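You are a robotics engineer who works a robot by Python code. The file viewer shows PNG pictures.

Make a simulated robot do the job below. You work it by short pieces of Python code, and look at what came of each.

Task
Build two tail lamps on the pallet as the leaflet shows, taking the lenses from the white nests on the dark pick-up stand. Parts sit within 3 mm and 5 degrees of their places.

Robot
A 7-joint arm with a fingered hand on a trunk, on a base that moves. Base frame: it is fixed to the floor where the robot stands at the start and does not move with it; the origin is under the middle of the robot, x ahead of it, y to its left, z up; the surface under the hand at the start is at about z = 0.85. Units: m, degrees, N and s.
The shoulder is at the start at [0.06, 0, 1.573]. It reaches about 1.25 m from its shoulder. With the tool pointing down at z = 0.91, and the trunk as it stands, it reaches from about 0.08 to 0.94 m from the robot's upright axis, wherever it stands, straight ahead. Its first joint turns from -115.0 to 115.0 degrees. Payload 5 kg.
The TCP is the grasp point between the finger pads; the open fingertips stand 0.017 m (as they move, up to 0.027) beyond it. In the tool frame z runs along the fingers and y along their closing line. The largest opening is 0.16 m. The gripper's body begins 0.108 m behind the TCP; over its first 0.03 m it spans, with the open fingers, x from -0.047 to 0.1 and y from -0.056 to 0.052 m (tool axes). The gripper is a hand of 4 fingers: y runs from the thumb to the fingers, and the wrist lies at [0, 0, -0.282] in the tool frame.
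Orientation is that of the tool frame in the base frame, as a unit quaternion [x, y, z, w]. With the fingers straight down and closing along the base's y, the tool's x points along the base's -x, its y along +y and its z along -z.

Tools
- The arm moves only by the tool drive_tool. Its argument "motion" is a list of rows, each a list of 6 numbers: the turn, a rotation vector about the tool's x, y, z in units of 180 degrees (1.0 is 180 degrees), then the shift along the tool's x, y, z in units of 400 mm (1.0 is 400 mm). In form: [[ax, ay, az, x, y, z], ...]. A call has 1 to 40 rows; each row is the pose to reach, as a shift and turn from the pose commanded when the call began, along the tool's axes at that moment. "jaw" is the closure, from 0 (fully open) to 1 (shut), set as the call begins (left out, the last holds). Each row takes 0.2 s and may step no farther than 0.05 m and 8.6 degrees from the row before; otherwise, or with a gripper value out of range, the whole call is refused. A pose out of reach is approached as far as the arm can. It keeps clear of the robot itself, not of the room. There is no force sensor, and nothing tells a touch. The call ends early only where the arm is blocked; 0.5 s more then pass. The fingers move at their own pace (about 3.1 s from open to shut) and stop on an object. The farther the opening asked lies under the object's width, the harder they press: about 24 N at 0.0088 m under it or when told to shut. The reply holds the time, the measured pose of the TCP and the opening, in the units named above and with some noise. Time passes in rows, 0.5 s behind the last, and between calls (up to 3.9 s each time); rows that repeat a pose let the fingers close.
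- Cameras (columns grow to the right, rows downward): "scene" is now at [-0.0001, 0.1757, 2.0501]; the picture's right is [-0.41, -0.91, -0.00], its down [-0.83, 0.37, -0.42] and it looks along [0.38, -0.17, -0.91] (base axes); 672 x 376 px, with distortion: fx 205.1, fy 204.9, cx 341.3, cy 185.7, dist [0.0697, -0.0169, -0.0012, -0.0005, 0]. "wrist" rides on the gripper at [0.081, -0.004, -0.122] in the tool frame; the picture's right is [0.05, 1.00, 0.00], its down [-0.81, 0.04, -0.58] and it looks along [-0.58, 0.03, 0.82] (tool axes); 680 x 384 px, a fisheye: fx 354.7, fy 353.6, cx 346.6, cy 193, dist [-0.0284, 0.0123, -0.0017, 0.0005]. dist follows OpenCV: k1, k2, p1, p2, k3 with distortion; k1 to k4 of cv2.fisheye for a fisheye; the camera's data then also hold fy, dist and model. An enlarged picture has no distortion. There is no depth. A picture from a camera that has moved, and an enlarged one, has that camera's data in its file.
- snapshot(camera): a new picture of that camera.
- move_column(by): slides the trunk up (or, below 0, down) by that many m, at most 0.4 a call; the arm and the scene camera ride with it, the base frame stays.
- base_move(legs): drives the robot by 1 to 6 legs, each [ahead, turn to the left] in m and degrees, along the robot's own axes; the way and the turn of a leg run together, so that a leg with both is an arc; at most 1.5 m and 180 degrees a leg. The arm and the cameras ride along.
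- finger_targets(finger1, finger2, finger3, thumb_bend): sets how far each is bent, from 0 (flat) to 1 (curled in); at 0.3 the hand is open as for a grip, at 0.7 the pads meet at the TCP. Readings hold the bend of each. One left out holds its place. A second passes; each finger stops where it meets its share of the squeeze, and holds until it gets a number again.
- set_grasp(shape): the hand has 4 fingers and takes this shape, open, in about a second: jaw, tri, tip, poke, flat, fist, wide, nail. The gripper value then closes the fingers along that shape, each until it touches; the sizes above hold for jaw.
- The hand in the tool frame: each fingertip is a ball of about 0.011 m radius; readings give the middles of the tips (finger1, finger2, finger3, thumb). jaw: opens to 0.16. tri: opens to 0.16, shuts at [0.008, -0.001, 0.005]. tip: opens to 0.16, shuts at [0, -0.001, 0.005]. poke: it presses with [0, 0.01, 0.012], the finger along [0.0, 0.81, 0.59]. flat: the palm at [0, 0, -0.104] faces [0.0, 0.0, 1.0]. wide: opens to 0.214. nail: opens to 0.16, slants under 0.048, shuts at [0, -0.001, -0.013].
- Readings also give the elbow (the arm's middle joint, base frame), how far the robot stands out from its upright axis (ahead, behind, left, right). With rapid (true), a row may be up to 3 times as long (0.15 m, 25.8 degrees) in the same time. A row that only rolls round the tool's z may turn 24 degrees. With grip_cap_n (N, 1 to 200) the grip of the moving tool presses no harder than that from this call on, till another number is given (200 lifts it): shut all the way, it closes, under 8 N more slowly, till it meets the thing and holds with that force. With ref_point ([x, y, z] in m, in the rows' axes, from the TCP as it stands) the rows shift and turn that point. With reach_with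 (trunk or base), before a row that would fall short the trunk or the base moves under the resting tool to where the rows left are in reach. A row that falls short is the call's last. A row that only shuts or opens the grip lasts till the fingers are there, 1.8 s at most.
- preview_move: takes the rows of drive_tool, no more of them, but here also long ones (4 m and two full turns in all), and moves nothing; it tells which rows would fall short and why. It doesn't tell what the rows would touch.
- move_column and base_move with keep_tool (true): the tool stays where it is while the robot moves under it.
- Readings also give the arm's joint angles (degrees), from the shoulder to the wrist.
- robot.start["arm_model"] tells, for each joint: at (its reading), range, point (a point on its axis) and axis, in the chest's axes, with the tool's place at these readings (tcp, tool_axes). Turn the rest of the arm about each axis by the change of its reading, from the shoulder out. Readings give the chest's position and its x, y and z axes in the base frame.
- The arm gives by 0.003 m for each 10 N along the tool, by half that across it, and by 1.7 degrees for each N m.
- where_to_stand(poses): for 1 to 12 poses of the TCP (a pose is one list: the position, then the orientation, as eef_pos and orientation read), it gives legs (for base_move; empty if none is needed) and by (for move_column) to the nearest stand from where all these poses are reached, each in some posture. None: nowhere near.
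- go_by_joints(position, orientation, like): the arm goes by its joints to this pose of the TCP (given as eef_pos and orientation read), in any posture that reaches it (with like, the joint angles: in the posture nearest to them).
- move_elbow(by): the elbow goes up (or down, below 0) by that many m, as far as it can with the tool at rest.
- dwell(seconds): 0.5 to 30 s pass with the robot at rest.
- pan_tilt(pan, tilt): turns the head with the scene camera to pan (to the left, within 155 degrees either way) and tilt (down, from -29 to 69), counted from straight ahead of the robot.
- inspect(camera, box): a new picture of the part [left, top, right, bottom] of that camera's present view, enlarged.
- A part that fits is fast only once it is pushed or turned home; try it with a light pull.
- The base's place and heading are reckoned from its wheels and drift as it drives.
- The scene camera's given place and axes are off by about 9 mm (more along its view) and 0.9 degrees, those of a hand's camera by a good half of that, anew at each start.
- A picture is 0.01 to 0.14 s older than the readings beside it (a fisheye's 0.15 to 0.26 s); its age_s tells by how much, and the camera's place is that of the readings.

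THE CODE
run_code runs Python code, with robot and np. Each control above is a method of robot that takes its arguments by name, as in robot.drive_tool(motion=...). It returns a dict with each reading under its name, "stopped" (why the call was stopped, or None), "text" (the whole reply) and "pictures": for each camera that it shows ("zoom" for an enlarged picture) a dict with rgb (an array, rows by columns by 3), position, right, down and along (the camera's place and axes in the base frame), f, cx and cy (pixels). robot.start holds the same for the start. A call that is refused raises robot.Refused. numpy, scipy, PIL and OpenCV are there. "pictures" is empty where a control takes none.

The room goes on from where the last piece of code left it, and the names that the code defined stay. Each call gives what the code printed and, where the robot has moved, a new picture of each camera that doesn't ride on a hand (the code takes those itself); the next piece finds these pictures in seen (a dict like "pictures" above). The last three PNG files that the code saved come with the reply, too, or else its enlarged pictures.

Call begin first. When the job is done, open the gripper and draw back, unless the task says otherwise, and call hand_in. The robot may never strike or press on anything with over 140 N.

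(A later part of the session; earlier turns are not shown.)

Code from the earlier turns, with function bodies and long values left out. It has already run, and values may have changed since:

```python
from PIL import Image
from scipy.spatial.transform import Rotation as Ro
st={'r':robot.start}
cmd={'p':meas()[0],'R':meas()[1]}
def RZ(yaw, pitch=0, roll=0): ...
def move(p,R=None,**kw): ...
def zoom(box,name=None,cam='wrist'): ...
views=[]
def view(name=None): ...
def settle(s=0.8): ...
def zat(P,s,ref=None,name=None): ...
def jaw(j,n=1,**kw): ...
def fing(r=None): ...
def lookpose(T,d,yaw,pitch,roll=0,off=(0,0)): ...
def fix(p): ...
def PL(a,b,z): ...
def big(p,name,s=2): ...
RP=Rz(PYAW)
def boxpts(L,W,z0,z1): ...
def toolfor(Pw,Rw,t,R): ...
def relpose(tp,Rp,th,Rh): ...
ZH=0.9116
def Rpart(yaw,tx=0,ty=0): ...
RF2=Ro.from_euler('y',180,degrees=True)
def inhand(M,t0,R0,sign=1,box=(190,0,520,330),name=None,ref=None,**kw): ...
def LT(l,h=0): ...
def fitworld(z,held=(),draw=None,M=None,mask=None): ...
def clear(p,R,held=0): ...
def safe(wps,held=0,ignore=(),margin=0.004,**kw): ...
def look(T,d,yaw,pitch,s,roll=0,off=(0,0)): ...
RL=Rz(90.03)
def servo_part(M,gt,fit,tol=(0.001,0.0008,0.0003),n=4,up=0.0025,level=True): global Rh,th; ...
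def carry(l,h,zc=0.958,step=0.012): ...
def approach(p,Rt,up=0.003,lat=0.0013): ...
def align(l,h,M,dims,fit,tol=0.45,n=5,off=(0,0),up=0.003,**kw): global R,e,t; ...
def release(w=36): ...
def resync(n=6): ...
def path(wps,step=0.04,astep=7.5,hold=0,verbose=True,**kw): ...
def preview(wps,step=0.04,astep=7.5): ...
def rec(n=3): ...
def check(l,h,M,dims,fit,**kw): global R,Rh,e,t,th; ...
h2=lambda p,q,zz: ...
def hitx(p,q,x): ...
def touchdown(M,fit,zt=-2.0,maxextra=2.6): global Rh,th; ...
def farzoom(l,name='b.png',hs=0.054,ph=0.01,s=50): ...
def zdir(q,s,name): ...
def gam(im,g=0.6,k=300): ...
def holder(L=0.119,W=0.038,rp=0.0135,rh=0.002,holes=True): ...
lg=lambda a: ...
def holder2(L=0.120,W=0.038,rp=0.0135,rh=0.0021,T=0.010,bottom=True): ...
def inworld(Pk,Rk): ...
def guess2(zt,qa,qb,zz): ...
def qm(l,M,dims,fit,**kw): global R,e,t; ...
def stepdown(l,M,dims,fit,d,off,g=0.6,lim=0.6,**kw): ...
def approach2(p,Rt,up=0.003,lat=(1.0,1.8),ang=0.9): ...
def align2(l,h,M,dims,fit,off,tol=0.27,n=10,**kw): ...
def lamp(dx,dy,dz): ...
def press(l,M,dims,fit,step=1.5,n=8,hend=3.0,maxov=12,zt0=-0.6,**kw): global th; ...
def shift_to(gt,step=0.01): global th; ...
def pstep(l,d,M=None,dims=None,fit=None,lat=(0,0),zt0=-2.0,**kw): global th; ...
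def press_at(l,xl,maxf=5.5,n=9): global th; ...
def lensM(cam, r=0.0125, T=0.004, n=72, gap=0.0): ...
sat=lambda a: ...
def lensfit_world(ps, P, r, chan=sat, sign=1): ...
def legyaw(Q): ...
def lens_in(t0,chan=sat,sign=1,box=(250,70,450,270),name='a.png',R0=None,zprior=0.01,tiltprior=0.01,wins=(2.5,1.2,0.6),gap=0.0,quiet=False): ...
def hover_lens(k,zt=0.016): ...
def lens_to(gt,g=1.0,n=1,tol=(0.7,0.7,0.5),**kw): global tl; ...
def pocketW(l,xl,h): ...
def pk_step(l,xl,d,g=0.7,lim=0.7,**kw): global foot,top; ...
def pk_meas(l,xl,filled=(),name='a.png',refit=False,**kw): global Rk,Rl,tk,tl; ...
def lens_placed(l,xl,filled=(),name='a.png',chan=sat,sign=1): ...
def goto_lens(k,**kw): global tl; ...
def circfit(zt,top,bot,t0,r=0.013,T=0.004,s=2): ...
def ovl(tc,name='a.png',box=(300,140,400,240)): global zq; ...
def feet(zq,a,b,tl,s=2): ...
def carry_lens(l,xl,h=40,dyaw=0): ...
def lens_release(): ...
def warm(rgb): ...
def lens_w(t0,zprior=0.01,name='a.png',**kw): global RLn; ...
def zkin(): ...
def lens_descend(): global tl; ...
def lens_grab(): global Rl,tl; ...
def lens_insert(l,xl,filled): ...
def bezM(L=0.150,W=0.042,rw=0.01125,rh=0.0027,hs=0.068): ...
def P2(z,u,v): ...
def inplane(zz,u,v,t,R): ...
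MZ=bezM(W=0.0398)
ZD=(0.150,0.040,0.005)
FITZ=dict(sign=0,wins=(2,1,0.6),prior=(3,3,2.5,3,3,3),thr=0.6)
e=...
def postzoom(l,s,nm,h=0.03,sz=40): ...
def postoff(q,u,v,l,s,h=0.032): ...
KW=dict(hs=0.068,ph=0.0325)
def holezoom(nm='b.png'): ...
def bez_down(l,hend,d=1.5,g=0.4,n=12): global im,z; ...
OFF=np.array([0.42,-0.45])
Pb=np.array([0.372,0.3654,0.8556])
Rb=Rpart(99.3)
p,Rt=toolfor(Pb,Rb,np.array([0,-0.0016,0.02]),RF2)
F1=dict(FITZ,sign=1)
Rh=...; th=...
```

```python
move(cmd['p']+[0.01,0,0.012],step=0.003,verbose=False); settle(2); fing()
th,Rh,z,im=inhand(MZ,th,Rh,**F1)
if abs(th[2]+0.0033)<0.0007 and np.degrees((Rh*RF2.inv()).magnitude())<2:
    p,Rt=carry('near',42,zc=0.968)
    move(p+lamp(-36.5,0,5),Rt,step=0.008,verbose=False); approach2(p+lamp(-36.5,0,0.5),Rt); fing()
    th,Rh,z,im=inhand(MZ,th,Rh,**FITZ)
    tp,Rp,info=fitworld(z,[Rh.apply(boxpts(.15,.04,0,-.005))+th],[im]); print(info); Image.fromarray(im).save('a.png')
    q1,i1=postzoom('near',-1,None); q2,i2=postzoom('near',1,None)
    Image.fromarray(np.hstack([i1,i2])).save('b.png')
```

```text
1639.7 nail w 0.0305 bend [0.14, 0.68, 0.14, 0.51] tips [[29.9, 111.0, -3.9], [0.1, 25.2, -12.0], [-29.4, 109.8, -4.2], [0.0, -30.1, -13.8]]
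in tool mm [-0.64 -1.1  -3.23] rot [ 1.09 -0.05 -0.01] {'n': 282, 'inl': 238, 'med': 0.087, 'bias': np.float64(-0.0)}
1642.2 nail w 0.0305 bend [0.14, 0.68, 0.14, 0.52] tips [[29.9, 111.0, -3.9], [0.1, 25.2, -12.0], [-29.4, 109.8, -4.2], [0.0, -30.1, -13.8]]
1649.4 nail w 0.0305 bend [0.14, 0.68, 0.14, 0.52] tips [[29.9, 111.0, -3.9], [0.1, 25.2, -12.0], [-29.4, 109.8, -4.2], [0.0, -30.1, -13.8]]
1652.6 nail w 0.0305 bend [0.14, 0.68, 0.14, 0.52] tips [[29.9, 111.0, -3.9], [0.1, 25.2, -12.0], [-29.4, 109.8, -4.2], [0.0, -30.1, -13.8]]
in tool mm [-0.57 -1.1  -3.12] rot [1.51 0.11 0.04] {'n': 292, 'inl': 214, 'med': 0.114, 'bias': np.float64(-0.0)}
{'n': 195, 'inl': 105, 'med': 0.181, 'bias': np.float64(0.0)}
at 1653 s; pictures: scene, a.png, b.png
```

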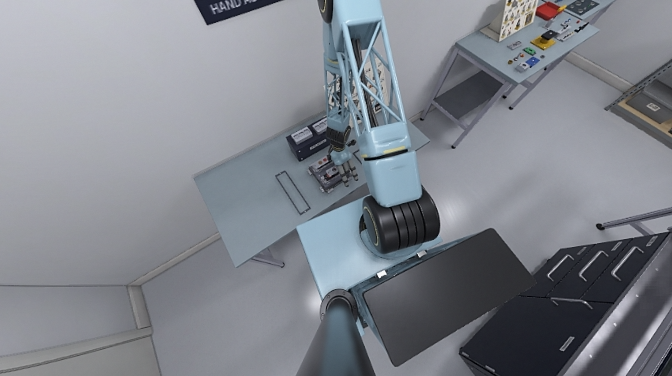

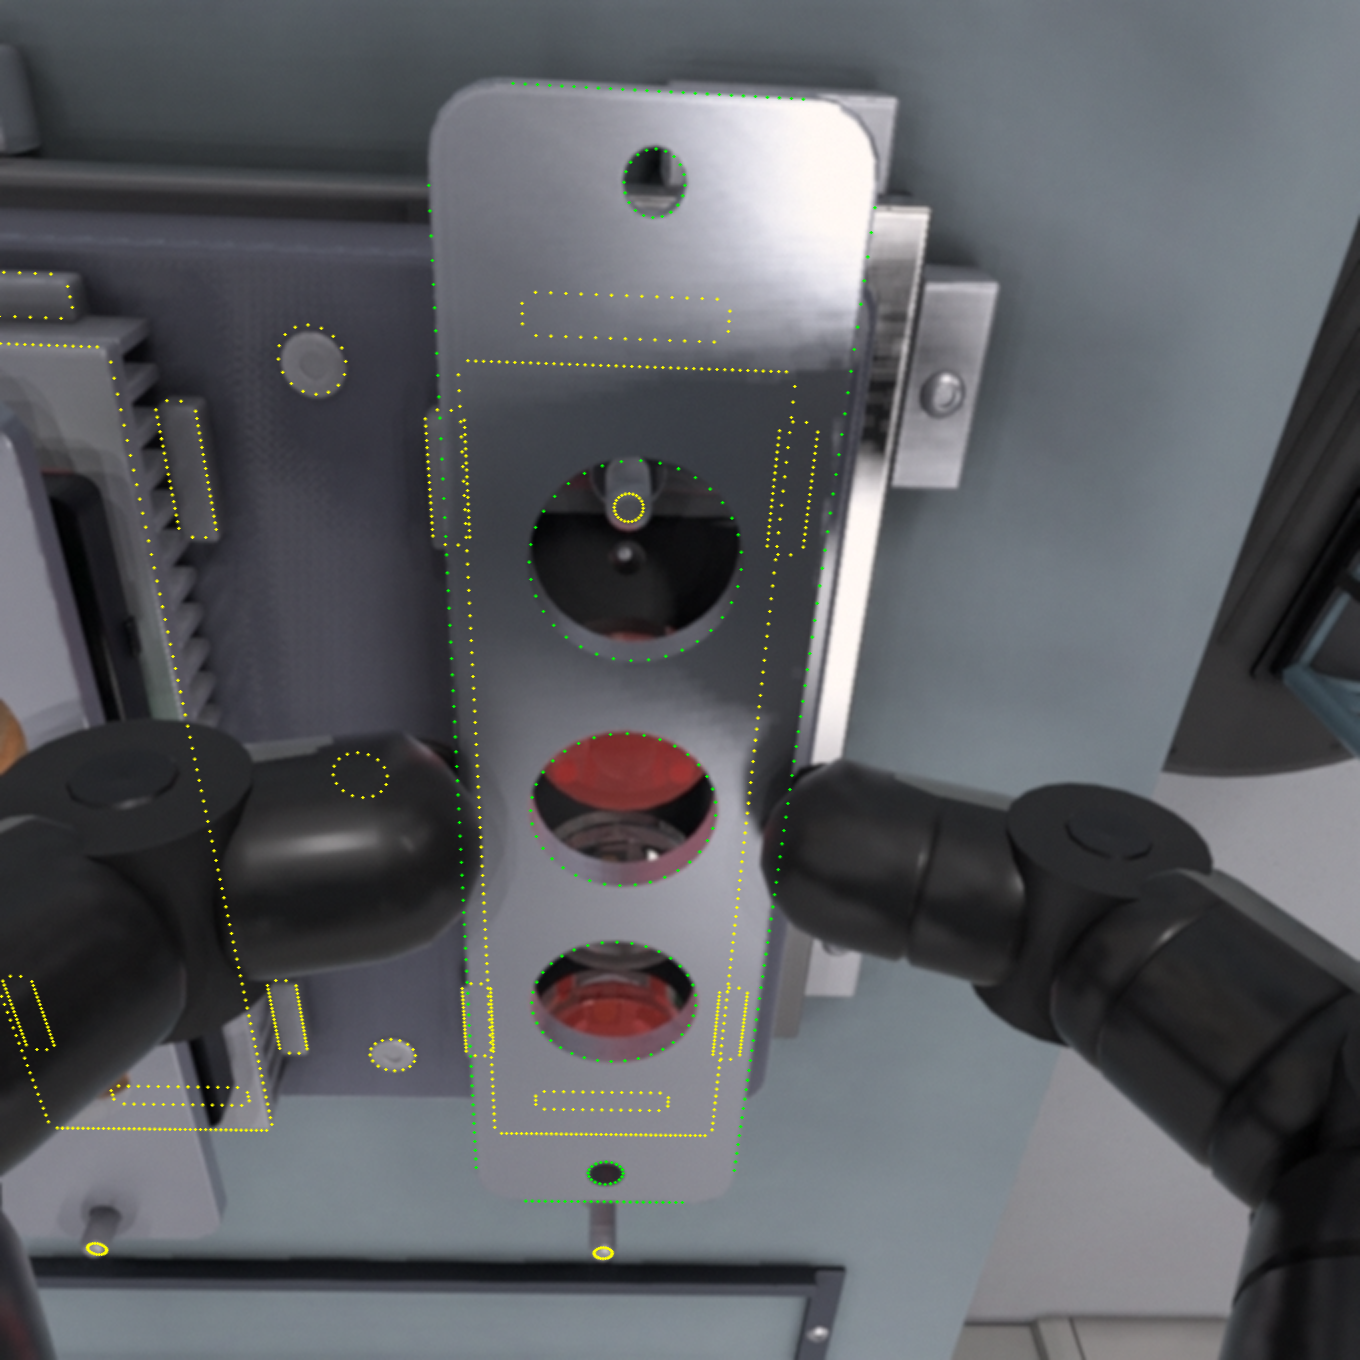

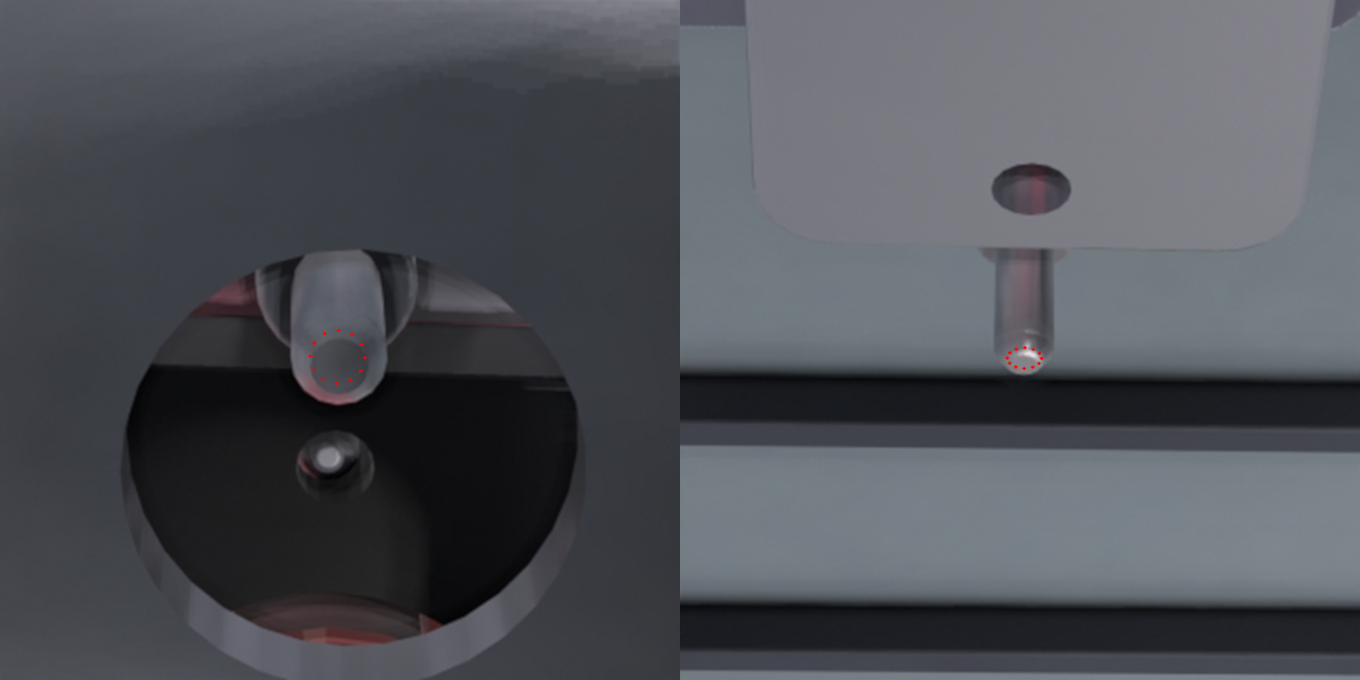

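```python
o1,P1=postoff(q1,339,366,'near',-1,0.0325); o2,P2_=postoff(q2,344,364,'near',1,0.0325); print(o1,o2,np.linalg.norm(P1-P2_))
OFF=np.array([0.35,(o1[1]+o2[1])/2])
t,R=relpose(tp,Rp,th,Rh); c=RL.inv().apply(t-LT('near'))*1000; rv=np.degrees((RL.inv()*R).as_rotvec()); print(c,rv)
Rn=Ro.from_rotvec((RP*RL).apply(np.radians([-rv[0]*0.8,0,-rv[2]])))*cmd['R']
approach2(cmd['p']+lamp(OFF[0]-c[0],OFF[1]-c[1],0),Rn)
z,im=qm('near',MZ,ZD,FITZ,**KW)
if np.linalg.norm(e[:,:2]-OFF,axis=1).max()>0.45: align2('near',41.5,MZ,ZD,FITZ,OFF,tol=0.45,n=5,**KW)
holezoom()
```

```text
[ 0.31  0.1  32.5 ] [ 0.14  0.   32.5 ] 0.1358223183166312
[-32.774    0.4367  40.3399] [-0.4059 -0.0877 -0.5631]
  x 0.44 y -0.68,-0.22  under 35.82,35.17 rot 0.30 0.27 0.19 | in tool [-0.59 -1.17 -3.21] [1.1 0.1 0.1]
  x 0.06 y -0.39,0.08  under 36.18,36.24 rot 0.01 -0.02 0.20 | in tool [-0.58 -1.16 -3.2 ] [1.1 0.1 0.1]
  x 0.67 y 0.68,0.55  under 35.38,35.70 rot -0.09 -0.14 -0.05 | in tool [-0.58 -1.16 -3.15] [1.2 0.  0.1]
  x 0.52 y -1.17,-0.61  under 36.14,36.17 rot 0.07 -0.01 0.23 | in tool [-0.58 -1.17 -3.24] [1.1 0.1 0.1]
  x 0.27 y 0.37,0.15  under 36.82,36.77 rot -0.02 0.02 -0.09 | in tool [-0.59 -1.17 -3.15] [1.1 0.  0.1]
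at 1662 s; pictures: scene, a.png, b.png
```

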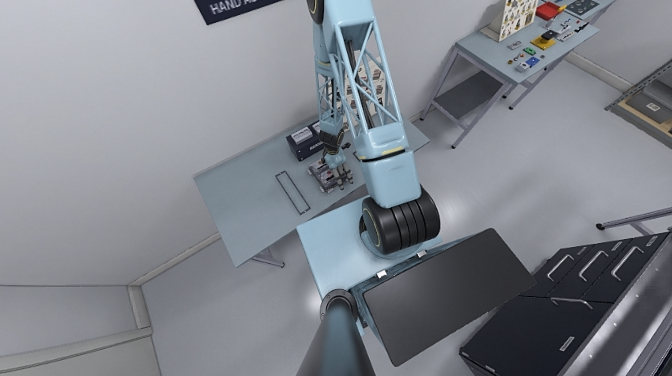

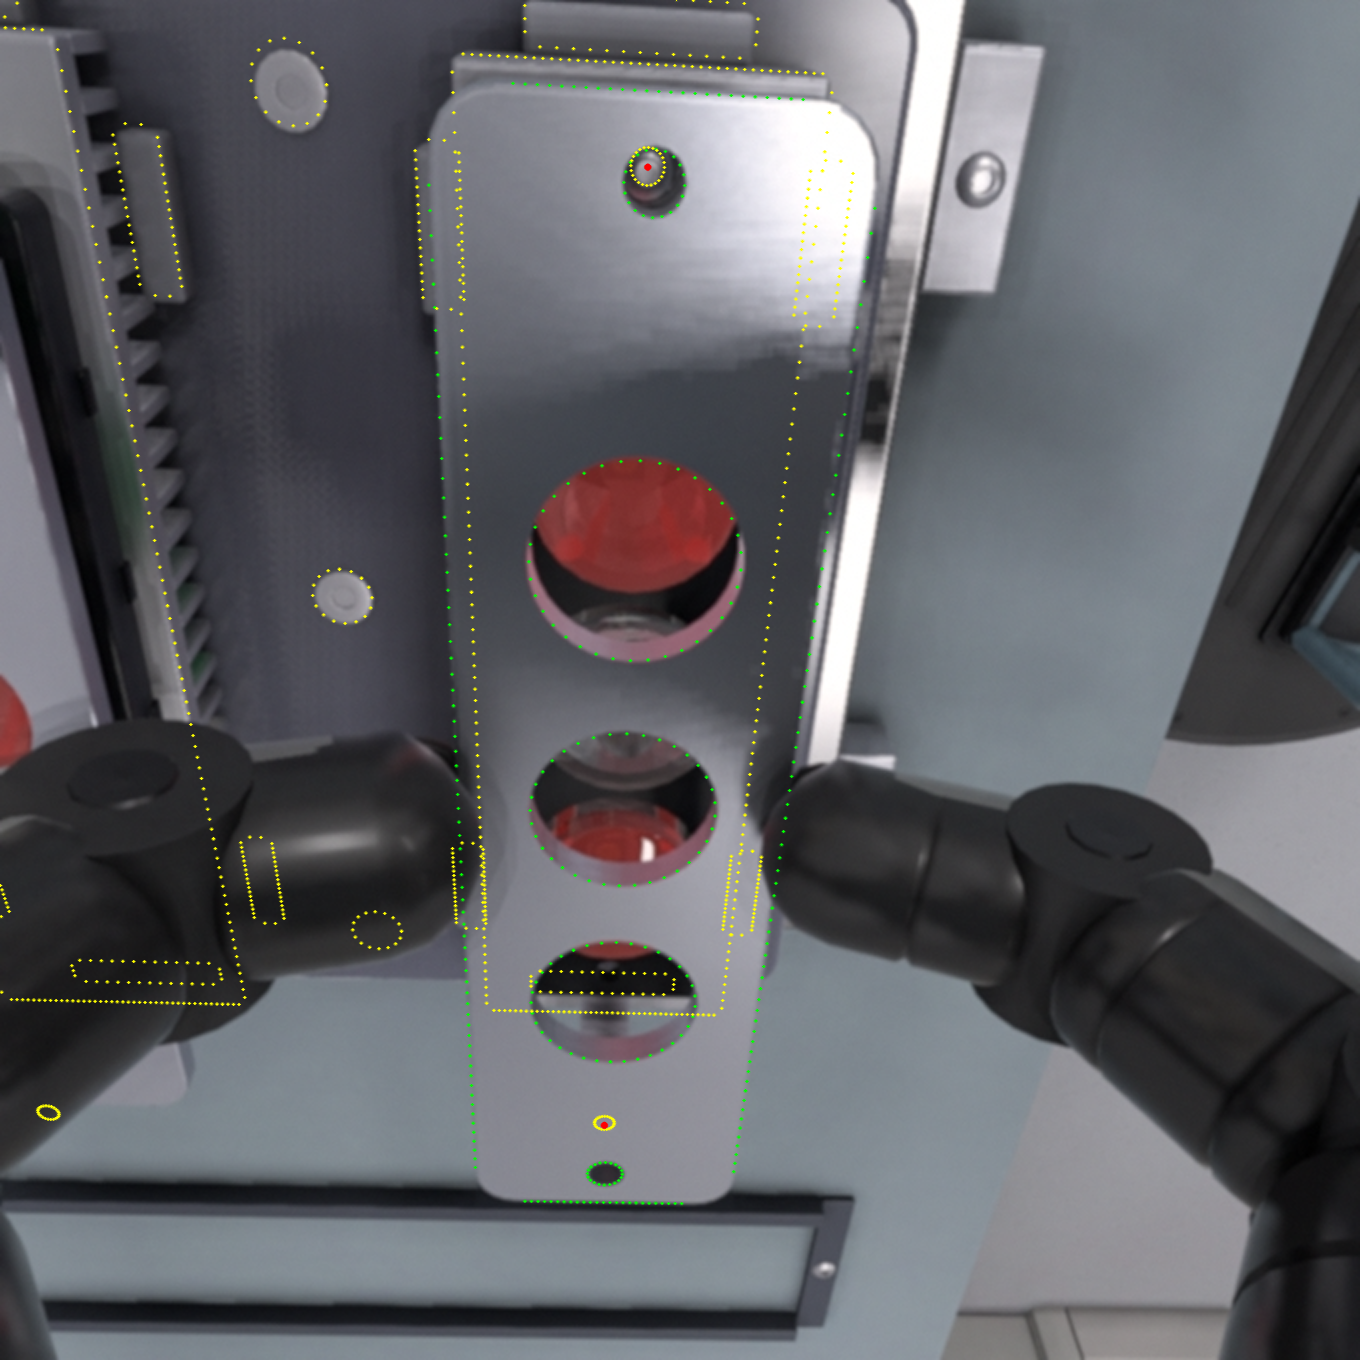

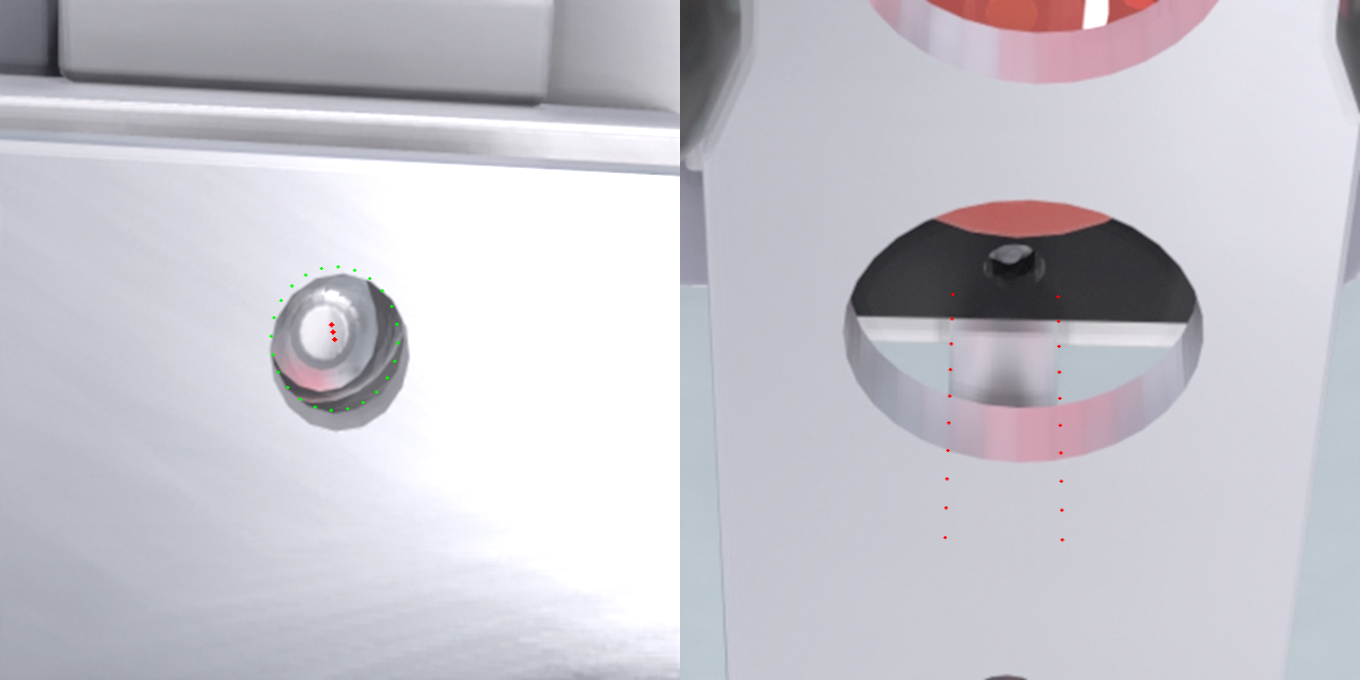

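```python
OFF=np.array([0.5,0.02])
z,im=stepdown('near',MZ,ZD,FITZ,2.5,OFF,g=0.5,**KW)
bez_down('near',27.5); holezoom()
big(dict(rgb=gam(zoom((90,80,290,280))['rgb'],0.55,330)),'c.png',1)
```

```text
c 0.11 -0.12  x 0.29 y 0.09,-0.08  under 34.55,34.68 rot 0.07 -0.05 -0.07 | in tool [-0.57 -1.15 -3.18] [1.2 0.  0.1]
c 0.09 0.01  x 0.29 y 0.07,-0.22  under 32.70,33.01 rot 0.02 -0.13 -0.12 | in tool [-0.57 -1.16 -3.18] [1.1 0.  0.1]
c 0.08 0.04  x 0.33 y -0.02,-0.27  under 31.60,31.85 rot -0.03 -0.11 -0.11 | in tool [-0.56 -1.15 -3.21] [1.1 0.1 0.1]
c 0.07 0.07  x 1.00 y 0.55,0.19  under 30.49,30.54 rot 0.08 -0.02 -0.15 | in tool [-0.56 -1.15 -3.19] [1.1 0.  0.1]
c -0.07 -0.05  x 0.92 y 0.25,-0.05  under 28.96,29.38 rot -0.09 -0.18 -0.12 | in tool [-0.56 -1.14 -3.17] [1.3 0.1 0.1]
c -0.06 -0.01  x 0.35 y 0.33,0.35  under 27.82,27.99 rot 0.03 -0.07 0.01 | in tool [-0.57 -1.14 -3.11] [1.1 0.1 0.1]
c 0.02 -0.05  x 0.37 y 0.12,0.06  under 26.55,26.77 rot 0.22 -0.09 -0.03 | in tool [-0.58 -1.14 -3.11] [1.  0.2 0.1]
at 1669 s; pictures: scene, a.png, b.png, c.png
```

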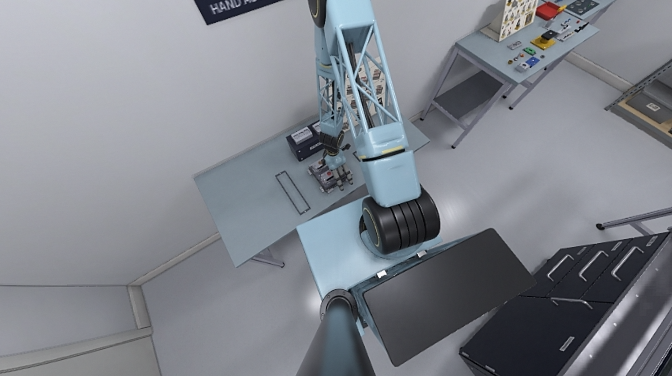

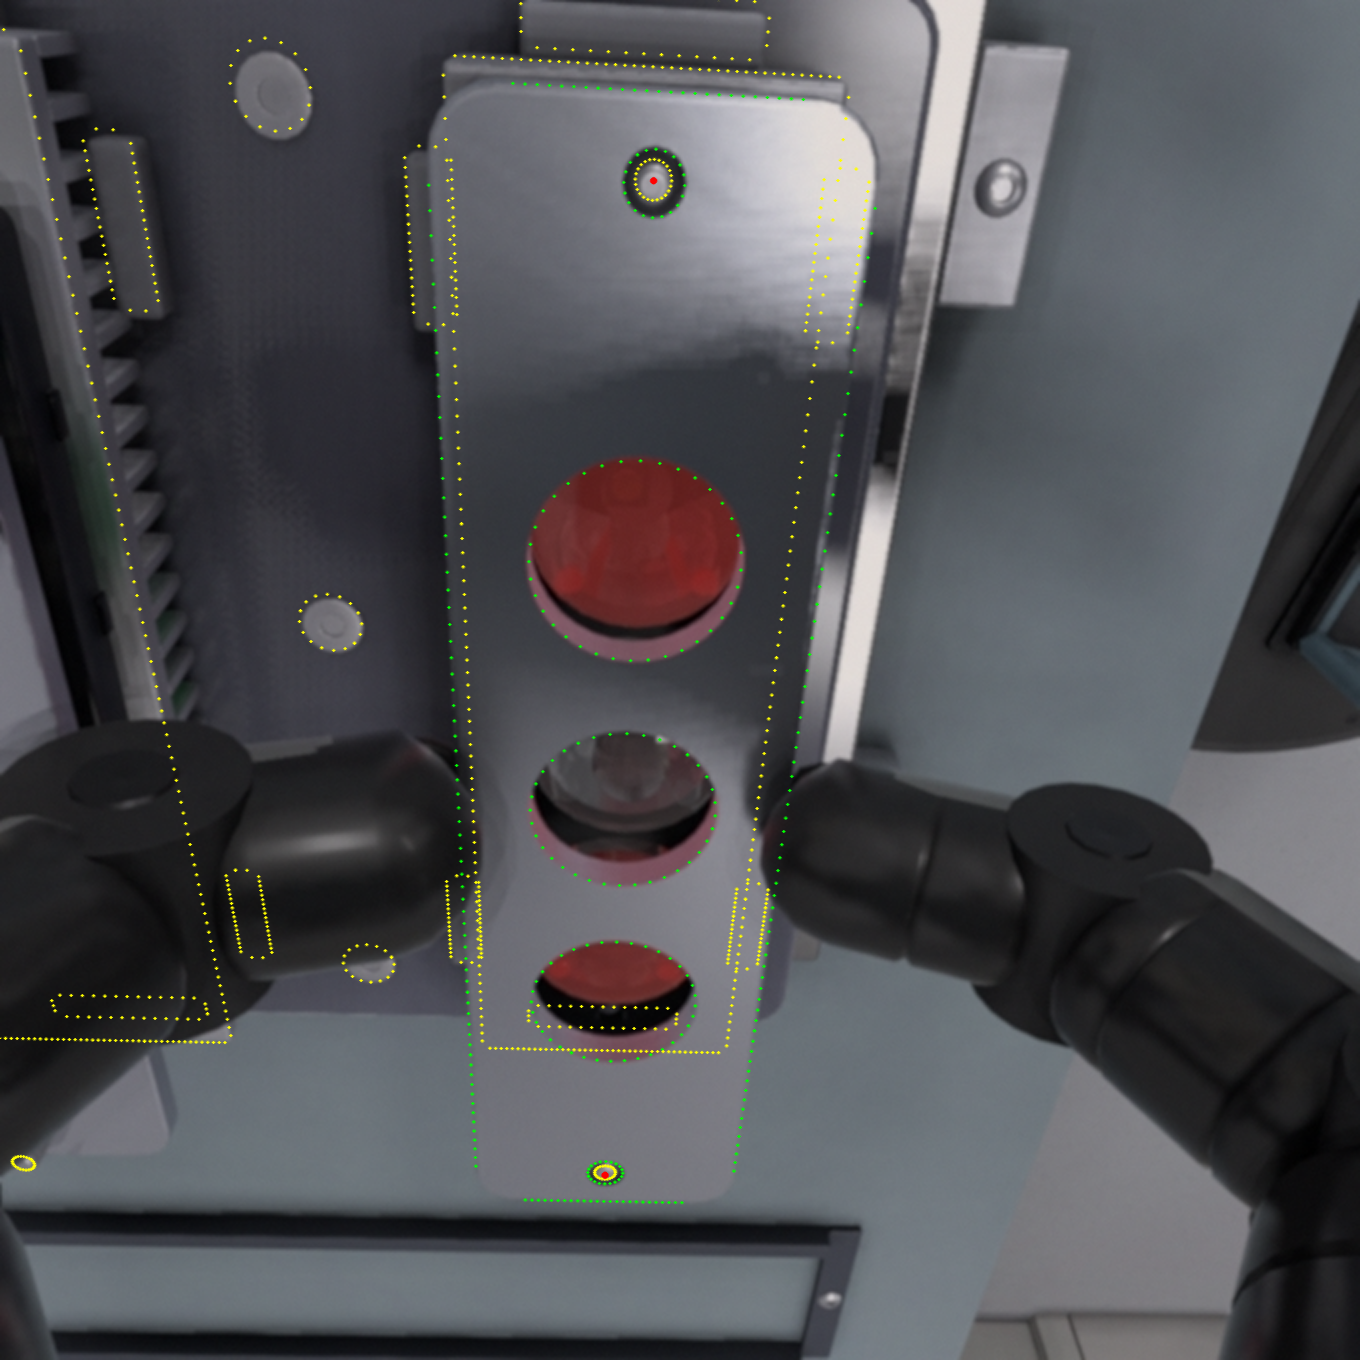

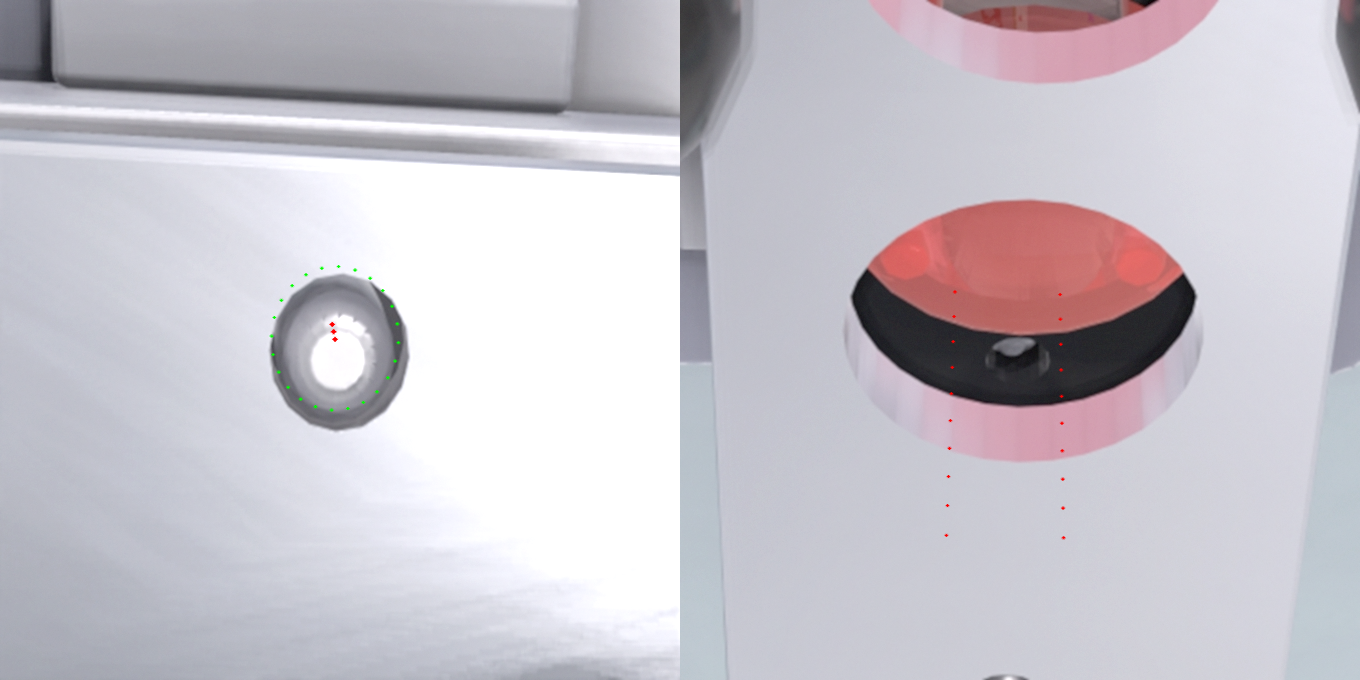

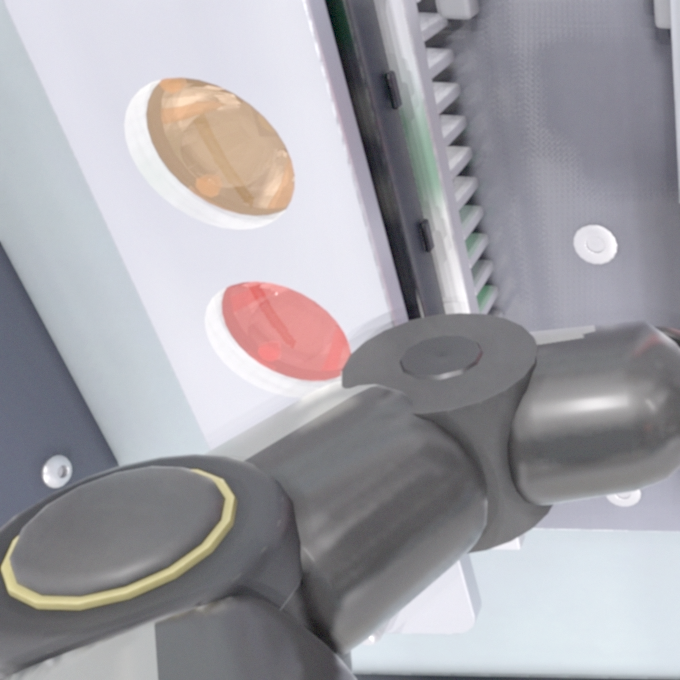

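```python
OFF=np.array([0.45,0.12])
bez_down('near',21.6,d=1.7); fing()
jaw(1-40/160,2,grip_cap_n=3); settle(0.6); fing()
move(cmd['p']+[0,0,0.006],step=0.003,verbose=False); move(cmd['p']+[0,0,0.016],step=0.008,verbose=False); settle(0.6)
z,im=check('near',25,MZ,ZD,dict(FITZ,wins=(3.5,2,1,0.6)),**KW)
```

```text
c 0.01 0.00  x 0.35 y 0.41,0.62  under 24.80,23.92 rot 0.45 0.37 0.09 | in tool [-1.   -1.16 -3.04] [ 0.6  0.5 -0. ]
c 0.01 -0.06  x 0.43 y 0.33,0.39  under 22.53,21.81 rot -0.07 0.30 0.02 | in tool [-1.01 -1.11 -3.05] [1.2 0.5 0. ]
c 0.00 -0.04  x 0.49 y 0.09,0.19  under 20.61,20.13 rot -0.43 0.20 0.04 | in tool [-1.01 -1.1  -3.05] [1.5 0.4 0. ]
1671.7 nail w 0.0307 bend [0.14, 0.68, 0.14, 0.52] tips [[29.9, 111.0, -3.9], [-0.2, 24.7, -12.4], [-29.4, 109.8, -4.2], [0.0, -30.1, -13.8]]
1673.8 nail w 0.039 bend [0.02, 0.64, 0.01, 0.5] tips [[29.8, 124.2, -15.1], [-0.4, 30.7, -11.6], [-29.8, 125.1, -15.3], [0.4, -33.1, -14.2]]
in tool mm [-0.12 -2.59 20.16] rot [2.46 0.07 0.04] {'n': 310, 'inl': 214, 'med': 0.113, 'bias': np.float64(-0.0)}
 lamp frame: centre [ 0.34  0.29 23.79] rot [-1.4  -0.18 -0.04] holes (underside) vs pins [[0.36, 0.21, 18.58], [0.36, 0.12, 19.01]] {'n': 170, 'inl': 102, 'med': 0.121, 'bias': np.float64(-0.0)}
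at 1676 s; pictures: scene, a.png
```

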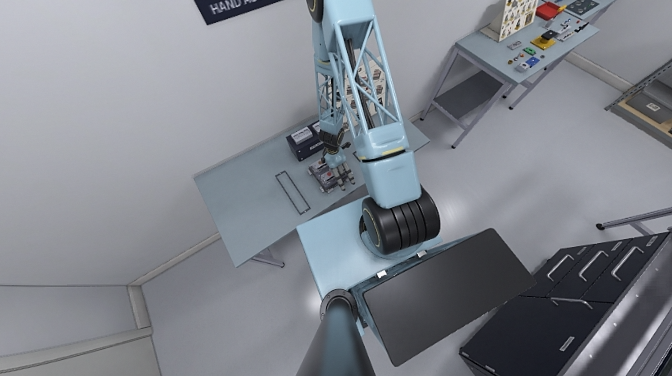

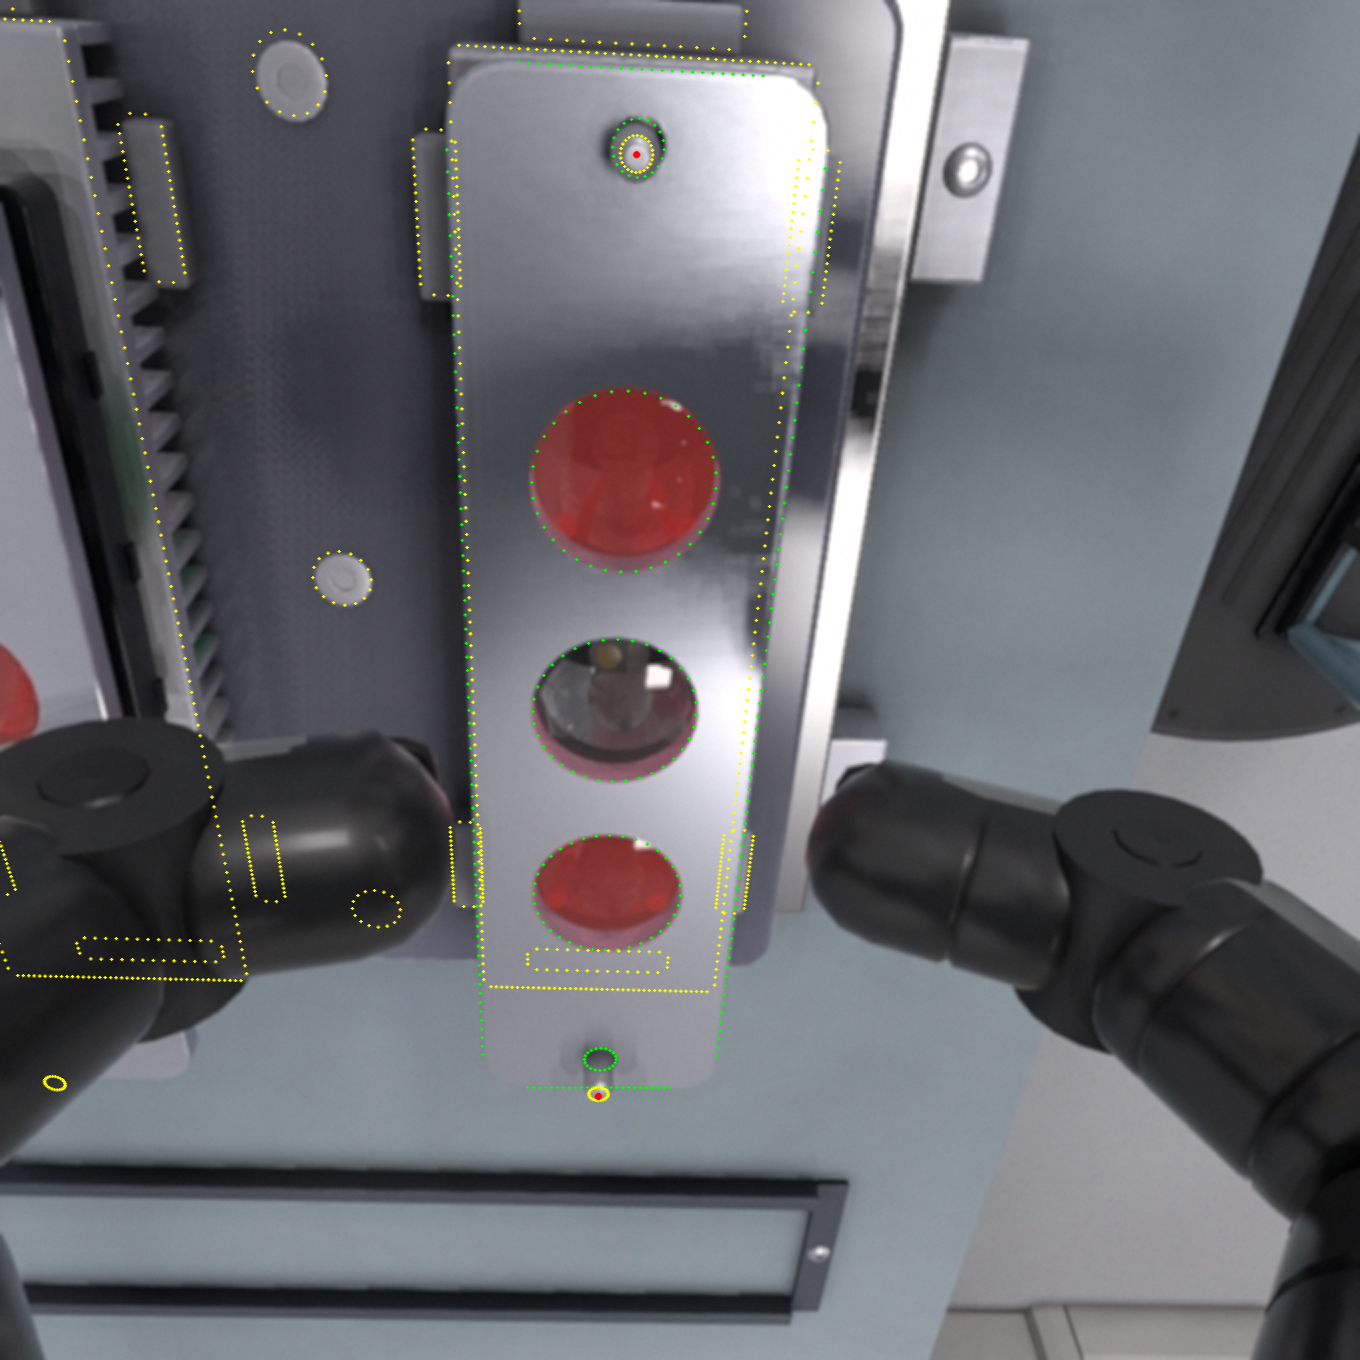

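```python
move(cmd['p']+[0,0,0.06],verbose=False); jaw(0.3,1,grip_cap_n=10); settle(1)
T=PL(0,-68,ZH+0.02)
p,R=lookpose(T,0.25,100.5,45); print(p,clear(p,R)); 
safe([([p[0],p[1],1.03],RZ(100.5,20)),(p,R)]); settle(0.8)
w=view(); z=fix(zat(T,220,w)); big(dict(rgb=gam(z['rgb'],0.7,320)[::-1,::-1]),'a.png')
q1=fix(zat(PL(43.6,-68,ZH+0.02),70,w)); q2=fix(zat(PL(-44.3,-68,ZH+0.02),70,w))
Image.fromarray(gam(np.hstack([q1['rgb'],q2['rgb']]),0.7,320)[::-1,::-1]).save('b.png')
```

```text
[ 0.5792 -0.1738  0.9448] {'pallet': 0.06570009526851481, 'stand': 0.07522740935968666, 'table': 0.06893627604987529, 'leaflet': 0.14005604618002512}
at 1683 s; pictures: scene, a.png, b.png
```

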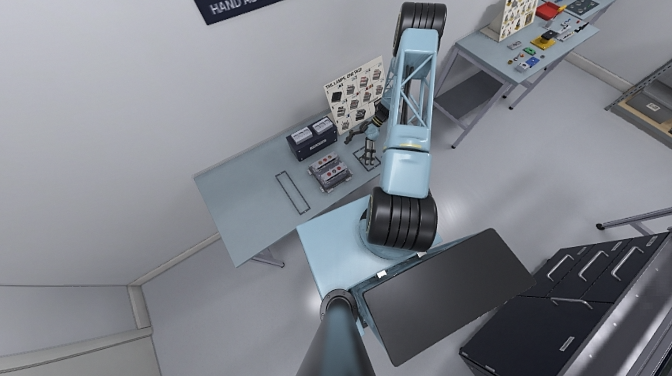

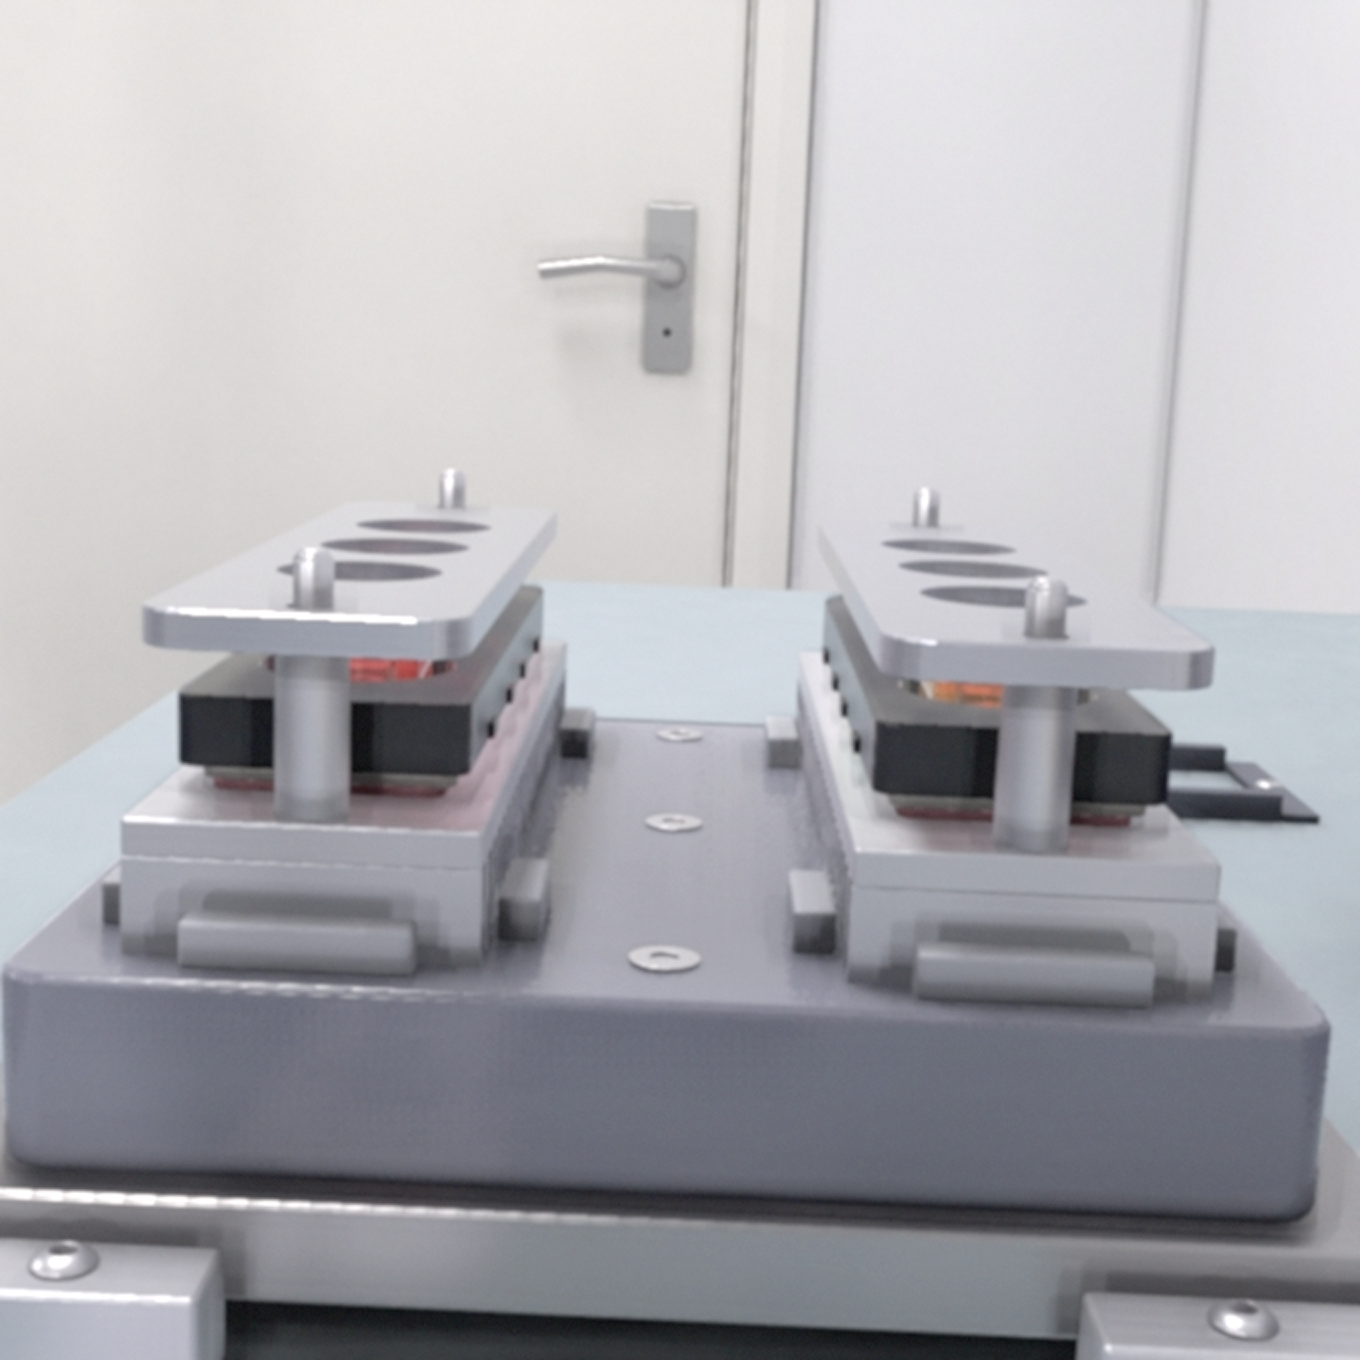

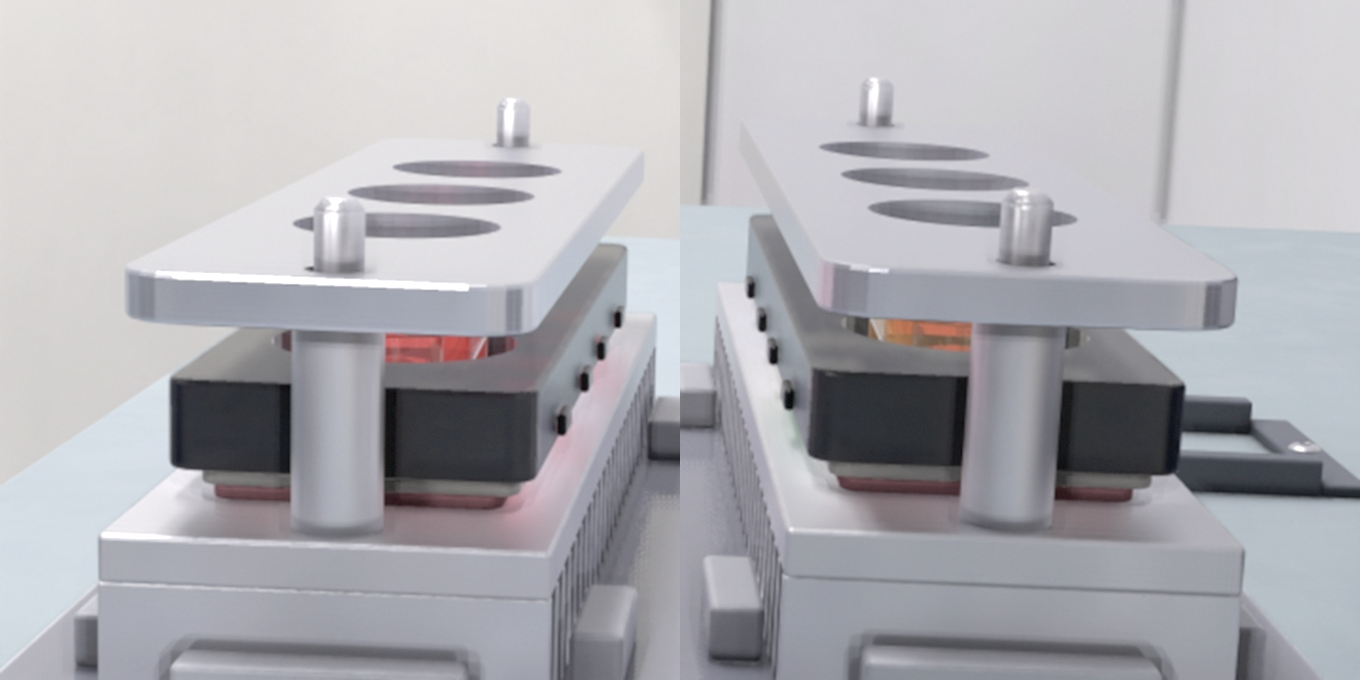

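```python
move(cmd['p']+[0,-0.01,0.07],verbose=False)
CP=[np.array([0.516,-0.344,0.857]),np.array([0.549,-0.387,0.857]),np.array([0.557,-0.501,0.857])]
z=look(np.array([0.54,-0.41,0.857]),0.27,100.5,-15,260); zC1=z; big(z,'a.png')
w=views[-1]; qs=[fix(zat(P,44,w)) for P in CP]; qs1=qs
z=look(np.array([0.535,-0.37,0.857]),0.20,40,25,260); zC2=z
w=views[-1]; qs2=[fix(zat(P,50,w)) for P in CP]
Image.fromarray(np.hstack([q['rgb'] for q in qs1])).save('b.png'); Image.fromarray(np.hstack([q['rgb'] for q in qs2])).save('c.png')
```

```text
at 1691 s; pictures: scene, a.png
```

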